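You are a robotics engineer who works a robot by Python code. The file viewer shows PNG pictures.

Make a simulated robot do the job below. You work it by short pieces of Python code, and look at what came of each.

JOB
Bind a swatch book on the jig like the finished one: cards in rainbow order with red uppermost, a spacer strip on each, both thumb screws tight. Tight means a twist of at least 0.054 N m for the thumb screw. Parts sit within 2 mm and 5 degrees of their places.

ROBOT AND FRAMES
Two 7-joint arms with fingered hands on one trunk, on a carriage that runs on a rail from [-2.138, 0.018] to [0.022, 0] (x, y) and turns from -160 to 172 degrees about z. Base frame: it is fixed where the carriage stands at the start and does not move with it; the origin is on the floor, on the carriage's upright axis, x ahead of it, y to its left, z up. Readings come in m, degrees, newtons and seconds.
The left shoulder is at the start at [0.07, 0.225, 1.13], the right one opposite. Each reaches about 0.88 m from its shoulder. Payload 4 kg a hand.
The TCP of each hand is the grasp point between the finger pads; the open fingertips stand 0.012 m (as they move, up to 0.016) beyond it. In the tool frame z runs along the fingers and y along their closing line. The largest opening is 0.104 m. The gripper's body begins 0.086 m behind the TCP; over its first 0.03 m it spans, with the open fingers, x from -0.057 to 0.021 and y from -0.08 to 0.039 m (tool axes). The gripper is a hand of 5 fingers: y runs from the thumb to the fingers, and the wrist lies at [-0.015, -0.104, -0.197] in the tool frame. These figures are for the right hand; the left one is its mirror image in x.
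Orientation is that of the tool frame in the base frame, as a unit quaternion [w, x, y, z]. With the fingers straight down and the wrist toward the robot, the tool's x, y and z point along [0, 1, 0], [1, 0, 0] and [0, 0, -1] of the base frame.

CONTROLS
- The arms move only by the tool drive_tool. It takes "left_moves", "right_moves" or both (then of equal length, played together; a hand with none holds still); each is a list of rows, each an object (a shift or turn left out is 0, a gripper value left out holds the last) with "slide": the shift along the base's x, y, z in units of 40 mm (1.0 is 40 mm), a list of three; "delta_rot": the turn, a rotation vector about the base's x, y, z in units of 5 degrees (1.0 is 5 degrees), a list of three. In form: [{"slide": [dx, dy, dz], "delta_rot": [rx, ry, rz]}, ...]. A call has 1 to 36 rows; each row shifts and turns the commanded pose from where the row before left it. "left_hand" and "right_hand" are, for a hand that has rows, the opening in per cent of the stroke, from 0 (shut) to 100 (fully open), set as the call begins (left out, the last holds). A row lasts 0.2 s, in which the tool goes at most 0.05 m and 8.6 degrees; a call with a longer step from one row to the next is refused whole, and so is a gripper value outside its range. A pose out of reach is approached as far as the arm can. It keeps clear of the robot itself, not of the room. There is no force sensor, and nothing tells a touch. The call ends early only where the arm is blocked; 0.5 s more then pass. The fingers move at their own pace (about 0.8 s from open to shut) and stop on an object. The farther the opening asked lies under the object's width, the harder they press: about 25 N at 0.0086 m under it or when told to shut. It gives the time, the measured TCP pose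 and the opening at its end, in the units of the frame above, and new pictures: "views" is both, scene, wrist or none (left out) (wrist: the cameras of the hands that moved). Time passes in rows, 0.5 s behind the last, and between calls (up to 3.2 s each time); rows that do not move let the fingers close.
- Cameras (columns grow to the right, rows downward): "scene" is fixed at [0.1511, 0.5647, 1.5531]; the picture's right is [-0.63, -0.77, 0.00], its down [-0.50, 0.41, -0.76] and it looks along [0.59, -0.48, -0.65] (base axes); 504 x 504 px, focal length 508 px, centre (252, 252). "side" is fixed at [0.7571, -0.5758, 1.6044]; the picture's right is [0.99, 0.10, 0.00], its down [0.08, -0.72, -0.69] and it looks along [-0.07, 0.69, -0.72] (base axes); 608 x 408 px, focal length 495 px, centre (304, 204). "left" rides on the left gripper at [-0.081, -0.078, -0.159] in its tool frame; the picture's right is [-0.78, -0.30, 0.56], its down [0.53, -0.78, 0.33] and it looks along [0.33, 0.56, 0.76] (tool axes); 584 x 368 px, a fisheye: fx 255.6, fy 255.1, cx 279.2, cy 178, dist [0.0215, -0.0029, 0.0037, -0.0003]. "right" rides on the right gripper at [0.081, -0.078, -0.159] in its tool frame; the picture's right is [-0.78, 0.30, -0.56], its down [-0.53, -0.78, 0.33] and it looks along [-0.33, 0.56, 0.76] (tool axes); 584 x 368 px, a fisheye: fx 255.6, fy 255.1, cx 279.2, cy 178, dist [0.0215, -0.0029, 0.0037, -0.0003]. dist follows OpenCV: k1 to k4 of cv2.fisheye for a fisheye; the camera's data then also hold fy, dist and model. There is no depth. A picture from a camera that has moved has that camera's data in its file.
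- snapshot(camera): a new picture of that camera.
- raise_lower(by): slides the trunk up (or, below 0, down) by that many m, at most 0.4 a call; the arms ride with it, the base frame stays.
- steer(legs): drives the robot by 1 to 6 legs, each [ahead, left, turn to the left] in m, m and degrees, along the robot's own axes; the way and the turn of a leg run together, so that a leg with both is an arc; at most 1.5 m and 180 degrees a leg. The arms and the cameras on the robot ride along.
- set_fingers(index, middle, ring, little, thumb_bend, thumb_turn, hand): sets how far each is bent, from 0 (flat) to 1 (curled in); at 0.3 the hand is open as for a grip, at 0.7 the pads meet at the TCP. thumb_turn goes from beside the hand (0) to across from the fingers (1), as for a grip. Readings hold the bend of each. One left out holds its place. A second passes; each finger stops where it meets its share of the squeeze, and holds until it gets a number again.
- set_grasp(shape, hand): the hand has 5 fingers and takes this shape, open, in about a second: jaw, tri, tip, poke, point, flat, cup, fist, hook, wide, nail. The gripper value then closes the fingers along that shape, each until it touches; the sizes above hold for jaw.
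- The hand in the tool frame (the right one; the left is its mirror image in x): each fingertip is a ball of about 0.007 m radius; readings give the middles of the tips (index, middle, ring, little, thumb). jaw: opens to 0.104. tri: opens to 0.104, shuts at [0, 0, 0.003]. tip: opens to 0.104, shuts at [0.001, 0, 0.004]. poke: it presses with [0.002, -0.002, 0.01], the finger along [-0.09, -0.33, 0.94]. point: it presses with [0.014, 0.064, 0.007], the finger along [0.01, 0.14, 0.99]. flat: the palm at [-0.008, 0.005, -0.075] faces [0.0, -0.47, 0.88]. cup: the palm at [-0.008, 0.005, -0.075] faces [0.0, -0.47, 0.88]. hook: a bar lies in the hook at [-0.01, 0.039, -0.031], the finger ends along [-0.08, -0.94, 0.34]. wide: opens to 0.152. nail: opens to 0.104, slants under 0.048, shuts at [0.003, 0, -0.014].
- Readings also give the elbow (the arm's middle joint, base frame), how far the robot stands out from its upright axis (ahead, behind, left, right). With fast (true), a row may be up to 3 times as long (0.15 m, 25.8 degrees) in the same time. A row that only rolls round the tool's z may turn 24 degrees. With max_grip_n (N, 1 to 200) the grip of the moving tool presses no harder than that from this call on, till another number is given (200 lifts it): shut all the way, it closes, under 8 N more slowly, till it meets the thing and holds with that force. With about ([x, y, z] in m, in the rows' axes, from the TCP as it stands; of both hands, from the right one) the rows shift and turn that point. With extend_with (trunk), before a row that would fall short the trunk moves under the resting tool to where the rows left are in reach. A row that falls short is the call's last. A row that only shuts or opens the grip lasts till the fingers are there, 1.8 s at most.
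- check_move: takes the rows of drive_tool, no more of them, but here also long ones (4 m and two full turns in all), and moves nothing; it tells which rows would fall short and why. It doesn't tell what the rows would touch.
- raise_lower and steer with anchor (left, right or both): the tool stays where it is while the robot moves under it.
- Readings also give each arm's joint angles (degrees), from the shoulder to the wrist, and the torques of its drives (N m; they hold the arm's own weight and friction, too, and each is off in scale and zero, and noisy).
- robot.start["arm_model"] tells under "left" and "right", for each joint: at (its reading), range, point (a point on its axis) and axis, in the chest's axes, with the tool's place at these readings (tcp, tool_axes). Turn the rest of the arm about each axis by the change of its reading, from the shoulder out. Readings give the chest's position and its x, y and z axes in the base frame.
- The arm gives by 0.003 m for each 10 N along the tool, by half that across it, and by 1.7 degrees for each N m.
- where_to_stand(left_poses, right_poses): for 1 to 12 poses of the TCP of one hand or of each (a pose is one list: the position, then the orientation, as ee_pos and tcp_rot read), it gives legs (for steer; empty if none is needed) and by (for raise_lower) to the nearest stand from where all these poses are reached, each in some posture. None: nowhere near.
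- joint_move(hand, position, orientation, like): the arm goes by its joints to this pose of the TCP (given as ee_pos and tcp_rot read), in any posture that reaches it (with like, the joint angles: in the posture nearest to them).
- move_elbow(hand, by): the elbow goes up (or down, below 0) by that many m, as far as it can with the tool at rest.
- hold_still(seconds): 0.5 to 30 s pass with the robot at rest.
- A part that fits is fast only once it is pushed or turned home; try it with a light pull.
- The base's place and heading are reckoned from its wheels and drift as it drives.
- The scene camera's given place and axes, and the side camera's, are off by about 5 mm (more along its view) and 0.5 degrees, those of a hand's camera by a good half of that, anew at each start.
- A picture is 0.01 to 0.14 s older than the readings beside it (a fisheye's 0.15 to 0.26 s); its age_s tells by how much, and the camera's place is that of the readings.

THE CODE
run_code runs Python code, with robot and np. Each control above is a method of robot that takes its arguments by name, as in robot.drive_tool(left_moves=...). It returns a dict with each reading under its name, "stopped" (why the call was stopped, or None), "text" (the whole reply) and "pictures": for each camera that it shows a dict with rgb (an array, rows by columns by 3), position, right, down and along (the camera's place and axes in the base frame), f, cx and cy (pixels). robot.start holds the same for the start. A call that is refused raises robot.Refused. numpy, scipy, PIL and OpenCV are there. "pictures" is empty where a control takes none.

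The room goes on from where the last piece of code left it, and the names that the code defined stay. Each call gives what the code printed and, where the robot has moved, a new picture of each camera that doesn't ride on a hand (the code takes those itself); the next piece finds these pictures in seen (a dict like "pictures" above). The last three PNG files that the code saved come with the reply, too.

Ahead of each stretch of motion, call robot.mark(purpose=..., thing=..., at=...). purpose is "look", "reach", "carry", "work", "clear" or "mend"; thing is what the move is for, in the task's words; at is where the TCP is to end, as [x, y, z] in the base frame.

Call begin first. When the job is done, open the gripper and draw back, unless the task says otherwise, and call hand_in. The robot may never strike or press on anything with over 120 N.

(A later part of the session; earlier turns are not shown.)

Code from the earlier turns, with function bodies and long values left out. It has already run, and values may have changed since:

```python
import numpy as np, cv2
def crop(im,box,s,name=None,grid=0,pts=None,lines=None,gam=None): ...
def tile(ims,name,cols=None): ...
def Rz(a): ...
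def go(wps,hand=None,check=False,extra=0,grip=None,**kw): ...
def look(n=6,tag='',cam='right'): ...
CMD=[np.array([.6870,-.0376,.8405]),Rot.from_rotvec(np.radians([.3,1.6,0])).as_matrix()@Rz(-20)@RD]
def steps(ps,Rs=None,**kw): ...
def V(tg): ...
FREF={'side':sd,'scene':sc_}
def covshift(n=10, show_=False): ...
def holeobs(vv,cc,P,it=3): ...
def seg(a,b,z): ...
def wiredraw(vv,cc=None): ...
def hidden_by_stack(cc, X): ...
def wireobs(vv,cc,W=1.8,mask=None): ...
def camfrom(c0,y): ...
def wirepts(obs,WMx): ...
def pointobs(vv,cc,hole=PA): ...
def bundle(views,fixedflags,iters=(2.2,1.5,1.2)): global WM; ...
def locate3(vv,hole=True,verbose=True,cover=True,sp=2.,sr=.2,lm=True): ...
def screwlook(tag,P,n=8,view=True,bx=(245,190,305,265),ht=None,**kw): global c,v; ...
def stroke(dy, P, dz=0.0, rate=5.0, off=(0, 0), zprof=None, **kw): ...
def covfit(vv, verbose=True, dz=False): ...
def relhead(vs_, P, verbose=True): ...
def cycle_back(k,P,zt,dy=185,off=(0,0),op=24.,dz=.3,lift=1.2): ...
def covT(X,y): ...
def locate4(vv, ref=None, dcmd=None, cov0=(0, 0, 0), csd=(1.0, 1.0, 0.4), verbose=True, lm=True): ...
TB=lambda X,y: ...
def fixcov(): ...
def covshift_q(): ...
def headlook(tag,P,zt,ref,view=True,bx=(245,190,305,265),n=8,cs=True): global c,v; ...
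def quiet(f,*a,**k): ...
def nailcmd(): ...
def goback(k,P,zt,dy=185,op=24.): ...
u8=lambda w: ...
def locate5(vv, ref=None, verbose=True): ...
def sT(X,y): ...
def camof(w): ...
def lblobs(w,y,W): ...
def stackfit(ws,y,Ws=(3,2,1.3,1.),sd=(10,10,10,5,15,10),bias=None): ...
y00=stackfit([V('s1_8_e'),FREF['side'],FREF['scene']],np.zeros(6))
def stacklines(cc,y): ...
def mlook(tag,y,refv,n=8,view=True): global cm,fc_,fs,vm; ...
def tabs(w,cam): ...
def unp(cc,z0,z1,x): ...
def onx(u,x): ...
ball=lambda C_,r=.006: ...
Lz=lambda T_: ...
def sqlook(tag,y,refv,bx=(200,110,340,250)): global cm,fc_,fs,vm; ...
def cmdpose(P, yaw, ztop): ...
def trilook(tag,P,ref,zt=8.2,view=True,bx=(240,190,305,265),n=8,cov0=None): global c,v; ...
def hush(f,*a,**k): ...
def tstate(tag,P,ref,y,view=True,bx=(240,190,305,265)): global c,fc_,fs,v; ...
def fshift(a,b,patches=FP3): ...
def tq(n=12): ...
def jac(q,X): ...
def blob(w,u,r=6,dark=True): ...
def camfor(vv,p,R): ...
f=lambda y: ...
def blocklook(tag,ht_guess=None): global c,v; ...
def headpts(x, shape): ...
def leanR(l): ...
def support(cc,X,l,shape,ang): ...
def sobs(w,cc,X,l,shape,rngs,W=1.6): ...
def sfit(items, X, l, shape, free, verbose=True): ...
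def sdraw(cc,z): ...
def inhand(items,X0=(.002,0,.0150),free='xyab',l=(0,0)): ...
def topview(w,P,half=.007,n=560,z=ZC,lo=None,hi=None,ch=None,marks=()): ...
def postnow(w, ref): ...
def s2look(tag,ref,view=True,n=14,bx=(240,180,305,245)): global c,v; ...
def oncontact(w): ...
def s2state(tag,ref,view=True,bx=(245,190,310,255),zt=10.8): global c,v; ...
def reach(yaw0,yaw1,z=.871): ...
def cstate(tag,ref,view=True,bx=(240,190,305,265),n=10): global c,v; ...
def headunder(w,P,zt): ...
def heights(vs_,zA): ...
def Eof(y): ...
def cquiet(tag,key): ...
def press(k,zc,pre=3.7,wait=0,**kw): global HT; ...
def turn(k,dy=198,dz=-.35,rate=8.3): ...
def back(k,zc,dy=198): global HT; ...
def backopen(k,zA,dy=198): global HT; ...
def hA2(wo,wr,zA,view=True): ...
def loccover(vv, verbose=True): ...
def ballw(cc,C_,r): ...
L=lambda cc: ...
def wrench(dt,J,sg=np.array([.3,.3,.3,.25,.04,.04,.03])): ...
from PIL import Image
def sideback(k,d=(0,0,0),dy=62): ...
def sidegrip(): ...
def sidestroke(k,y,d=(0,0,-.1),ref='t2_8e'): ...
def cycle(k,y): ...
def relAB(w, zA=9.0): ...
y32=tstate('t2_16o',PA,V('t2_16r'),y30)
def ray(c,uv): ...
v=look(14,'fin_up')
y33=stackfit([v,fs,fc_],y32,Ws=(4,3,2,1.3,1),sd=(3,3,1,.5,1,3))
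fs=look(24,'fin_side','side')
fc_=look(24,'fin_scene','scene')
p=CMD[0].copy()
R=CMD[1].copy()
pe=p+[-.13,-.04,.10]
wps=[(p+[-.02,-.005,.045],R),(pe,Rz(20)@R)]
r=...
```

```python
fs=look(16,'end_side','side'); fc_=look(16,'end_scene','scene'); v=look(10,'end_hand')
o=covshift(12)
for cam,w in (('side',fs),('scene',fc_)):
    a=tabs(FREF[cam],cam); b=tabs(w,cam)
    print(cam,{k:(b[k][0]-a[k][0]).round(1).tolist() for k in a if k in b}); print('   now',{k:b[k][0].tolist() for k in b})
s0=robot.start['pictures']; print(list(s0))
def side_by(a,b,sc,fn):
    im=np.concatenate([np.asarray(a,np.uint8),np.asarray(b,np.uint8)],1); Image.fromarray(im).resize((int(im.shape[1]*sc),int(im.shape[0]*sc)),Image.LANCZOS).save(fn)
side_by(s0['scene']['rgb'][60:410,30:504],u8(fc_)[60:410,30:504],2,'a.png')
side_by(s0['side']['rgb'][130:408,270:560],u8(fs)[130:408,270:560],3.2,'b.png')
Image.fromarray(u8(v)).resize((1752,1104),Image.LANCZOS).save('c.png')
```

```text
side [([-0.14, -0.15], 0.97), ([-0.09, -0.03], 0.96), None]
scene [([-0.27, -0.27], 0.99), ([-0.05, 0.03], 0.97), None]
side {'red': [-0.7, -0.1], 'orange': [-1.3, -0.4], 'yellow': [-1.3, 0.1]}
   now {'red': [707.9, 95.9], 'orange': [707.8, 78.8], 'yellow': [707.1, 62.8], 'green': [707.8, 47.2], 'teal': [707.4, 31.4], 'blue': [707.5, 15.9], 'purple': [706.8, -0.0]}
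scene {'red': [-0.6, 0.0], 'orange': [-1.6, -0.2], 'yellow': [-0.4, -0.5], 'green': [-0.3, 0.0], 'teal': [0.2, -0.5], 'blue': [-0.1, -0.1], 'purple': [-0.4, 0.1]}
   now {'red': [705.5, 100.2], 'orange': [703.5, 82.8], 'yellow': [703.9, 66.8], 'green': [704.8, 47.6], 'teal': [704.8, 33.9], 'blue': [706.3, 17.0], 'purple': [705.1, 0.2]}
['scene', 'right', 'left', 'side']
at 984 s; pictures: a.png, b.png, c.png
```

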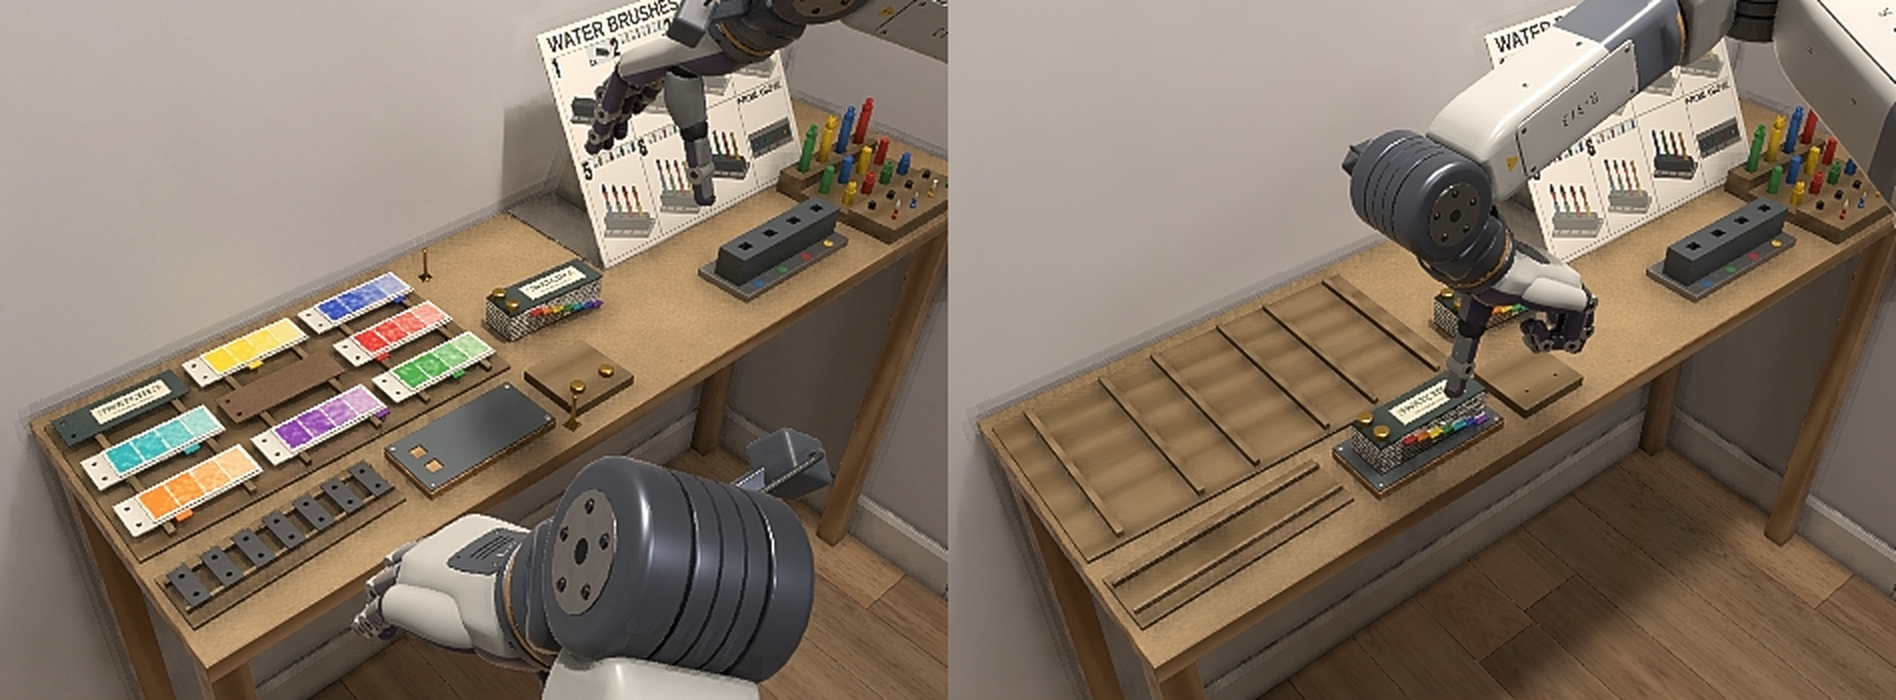

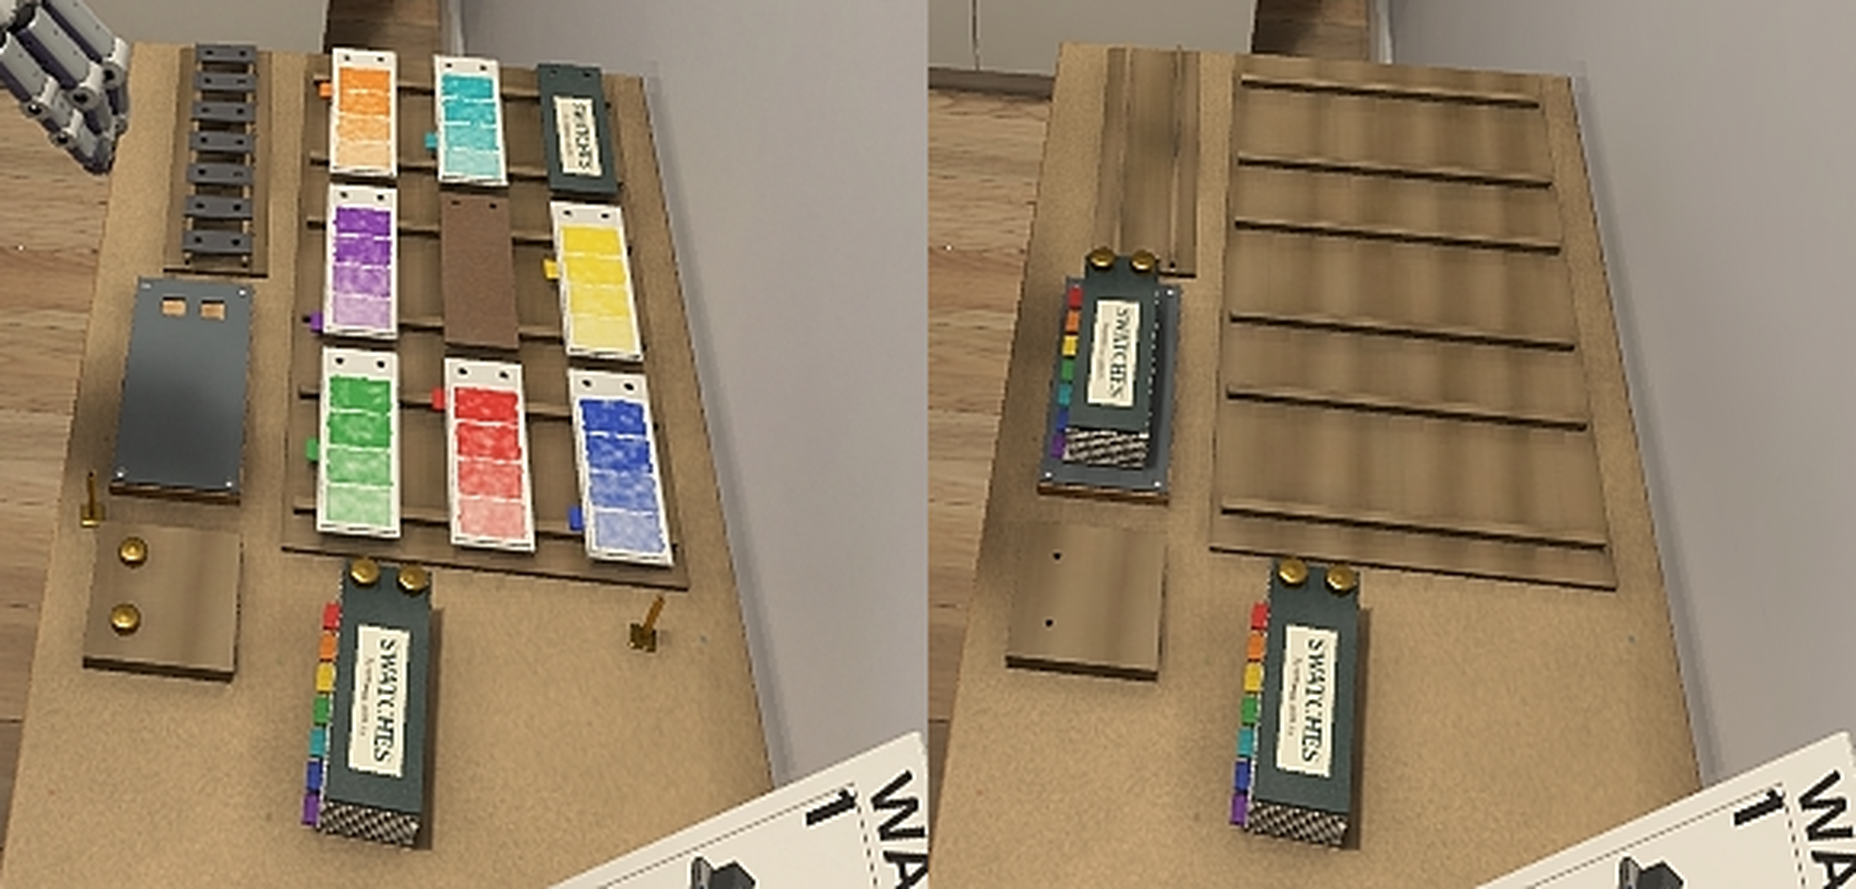

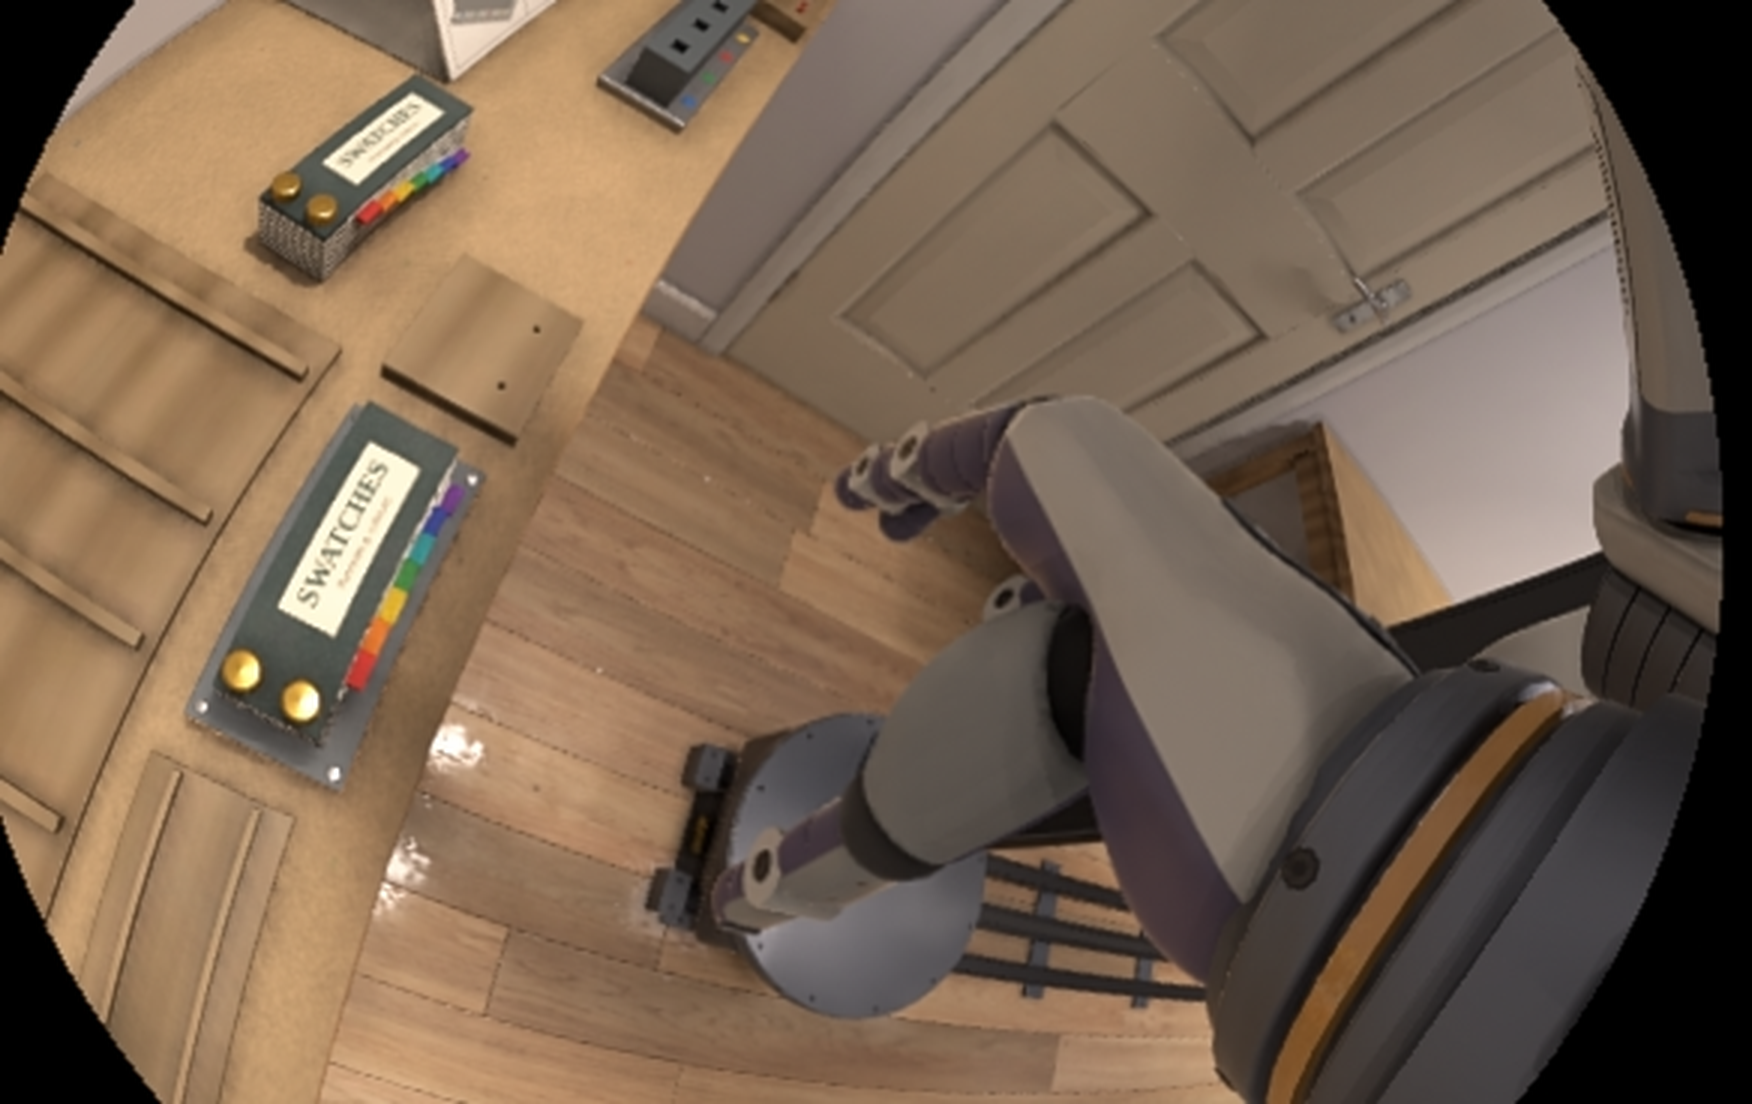

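Request:
hand_in()

```text
Handed in.
```

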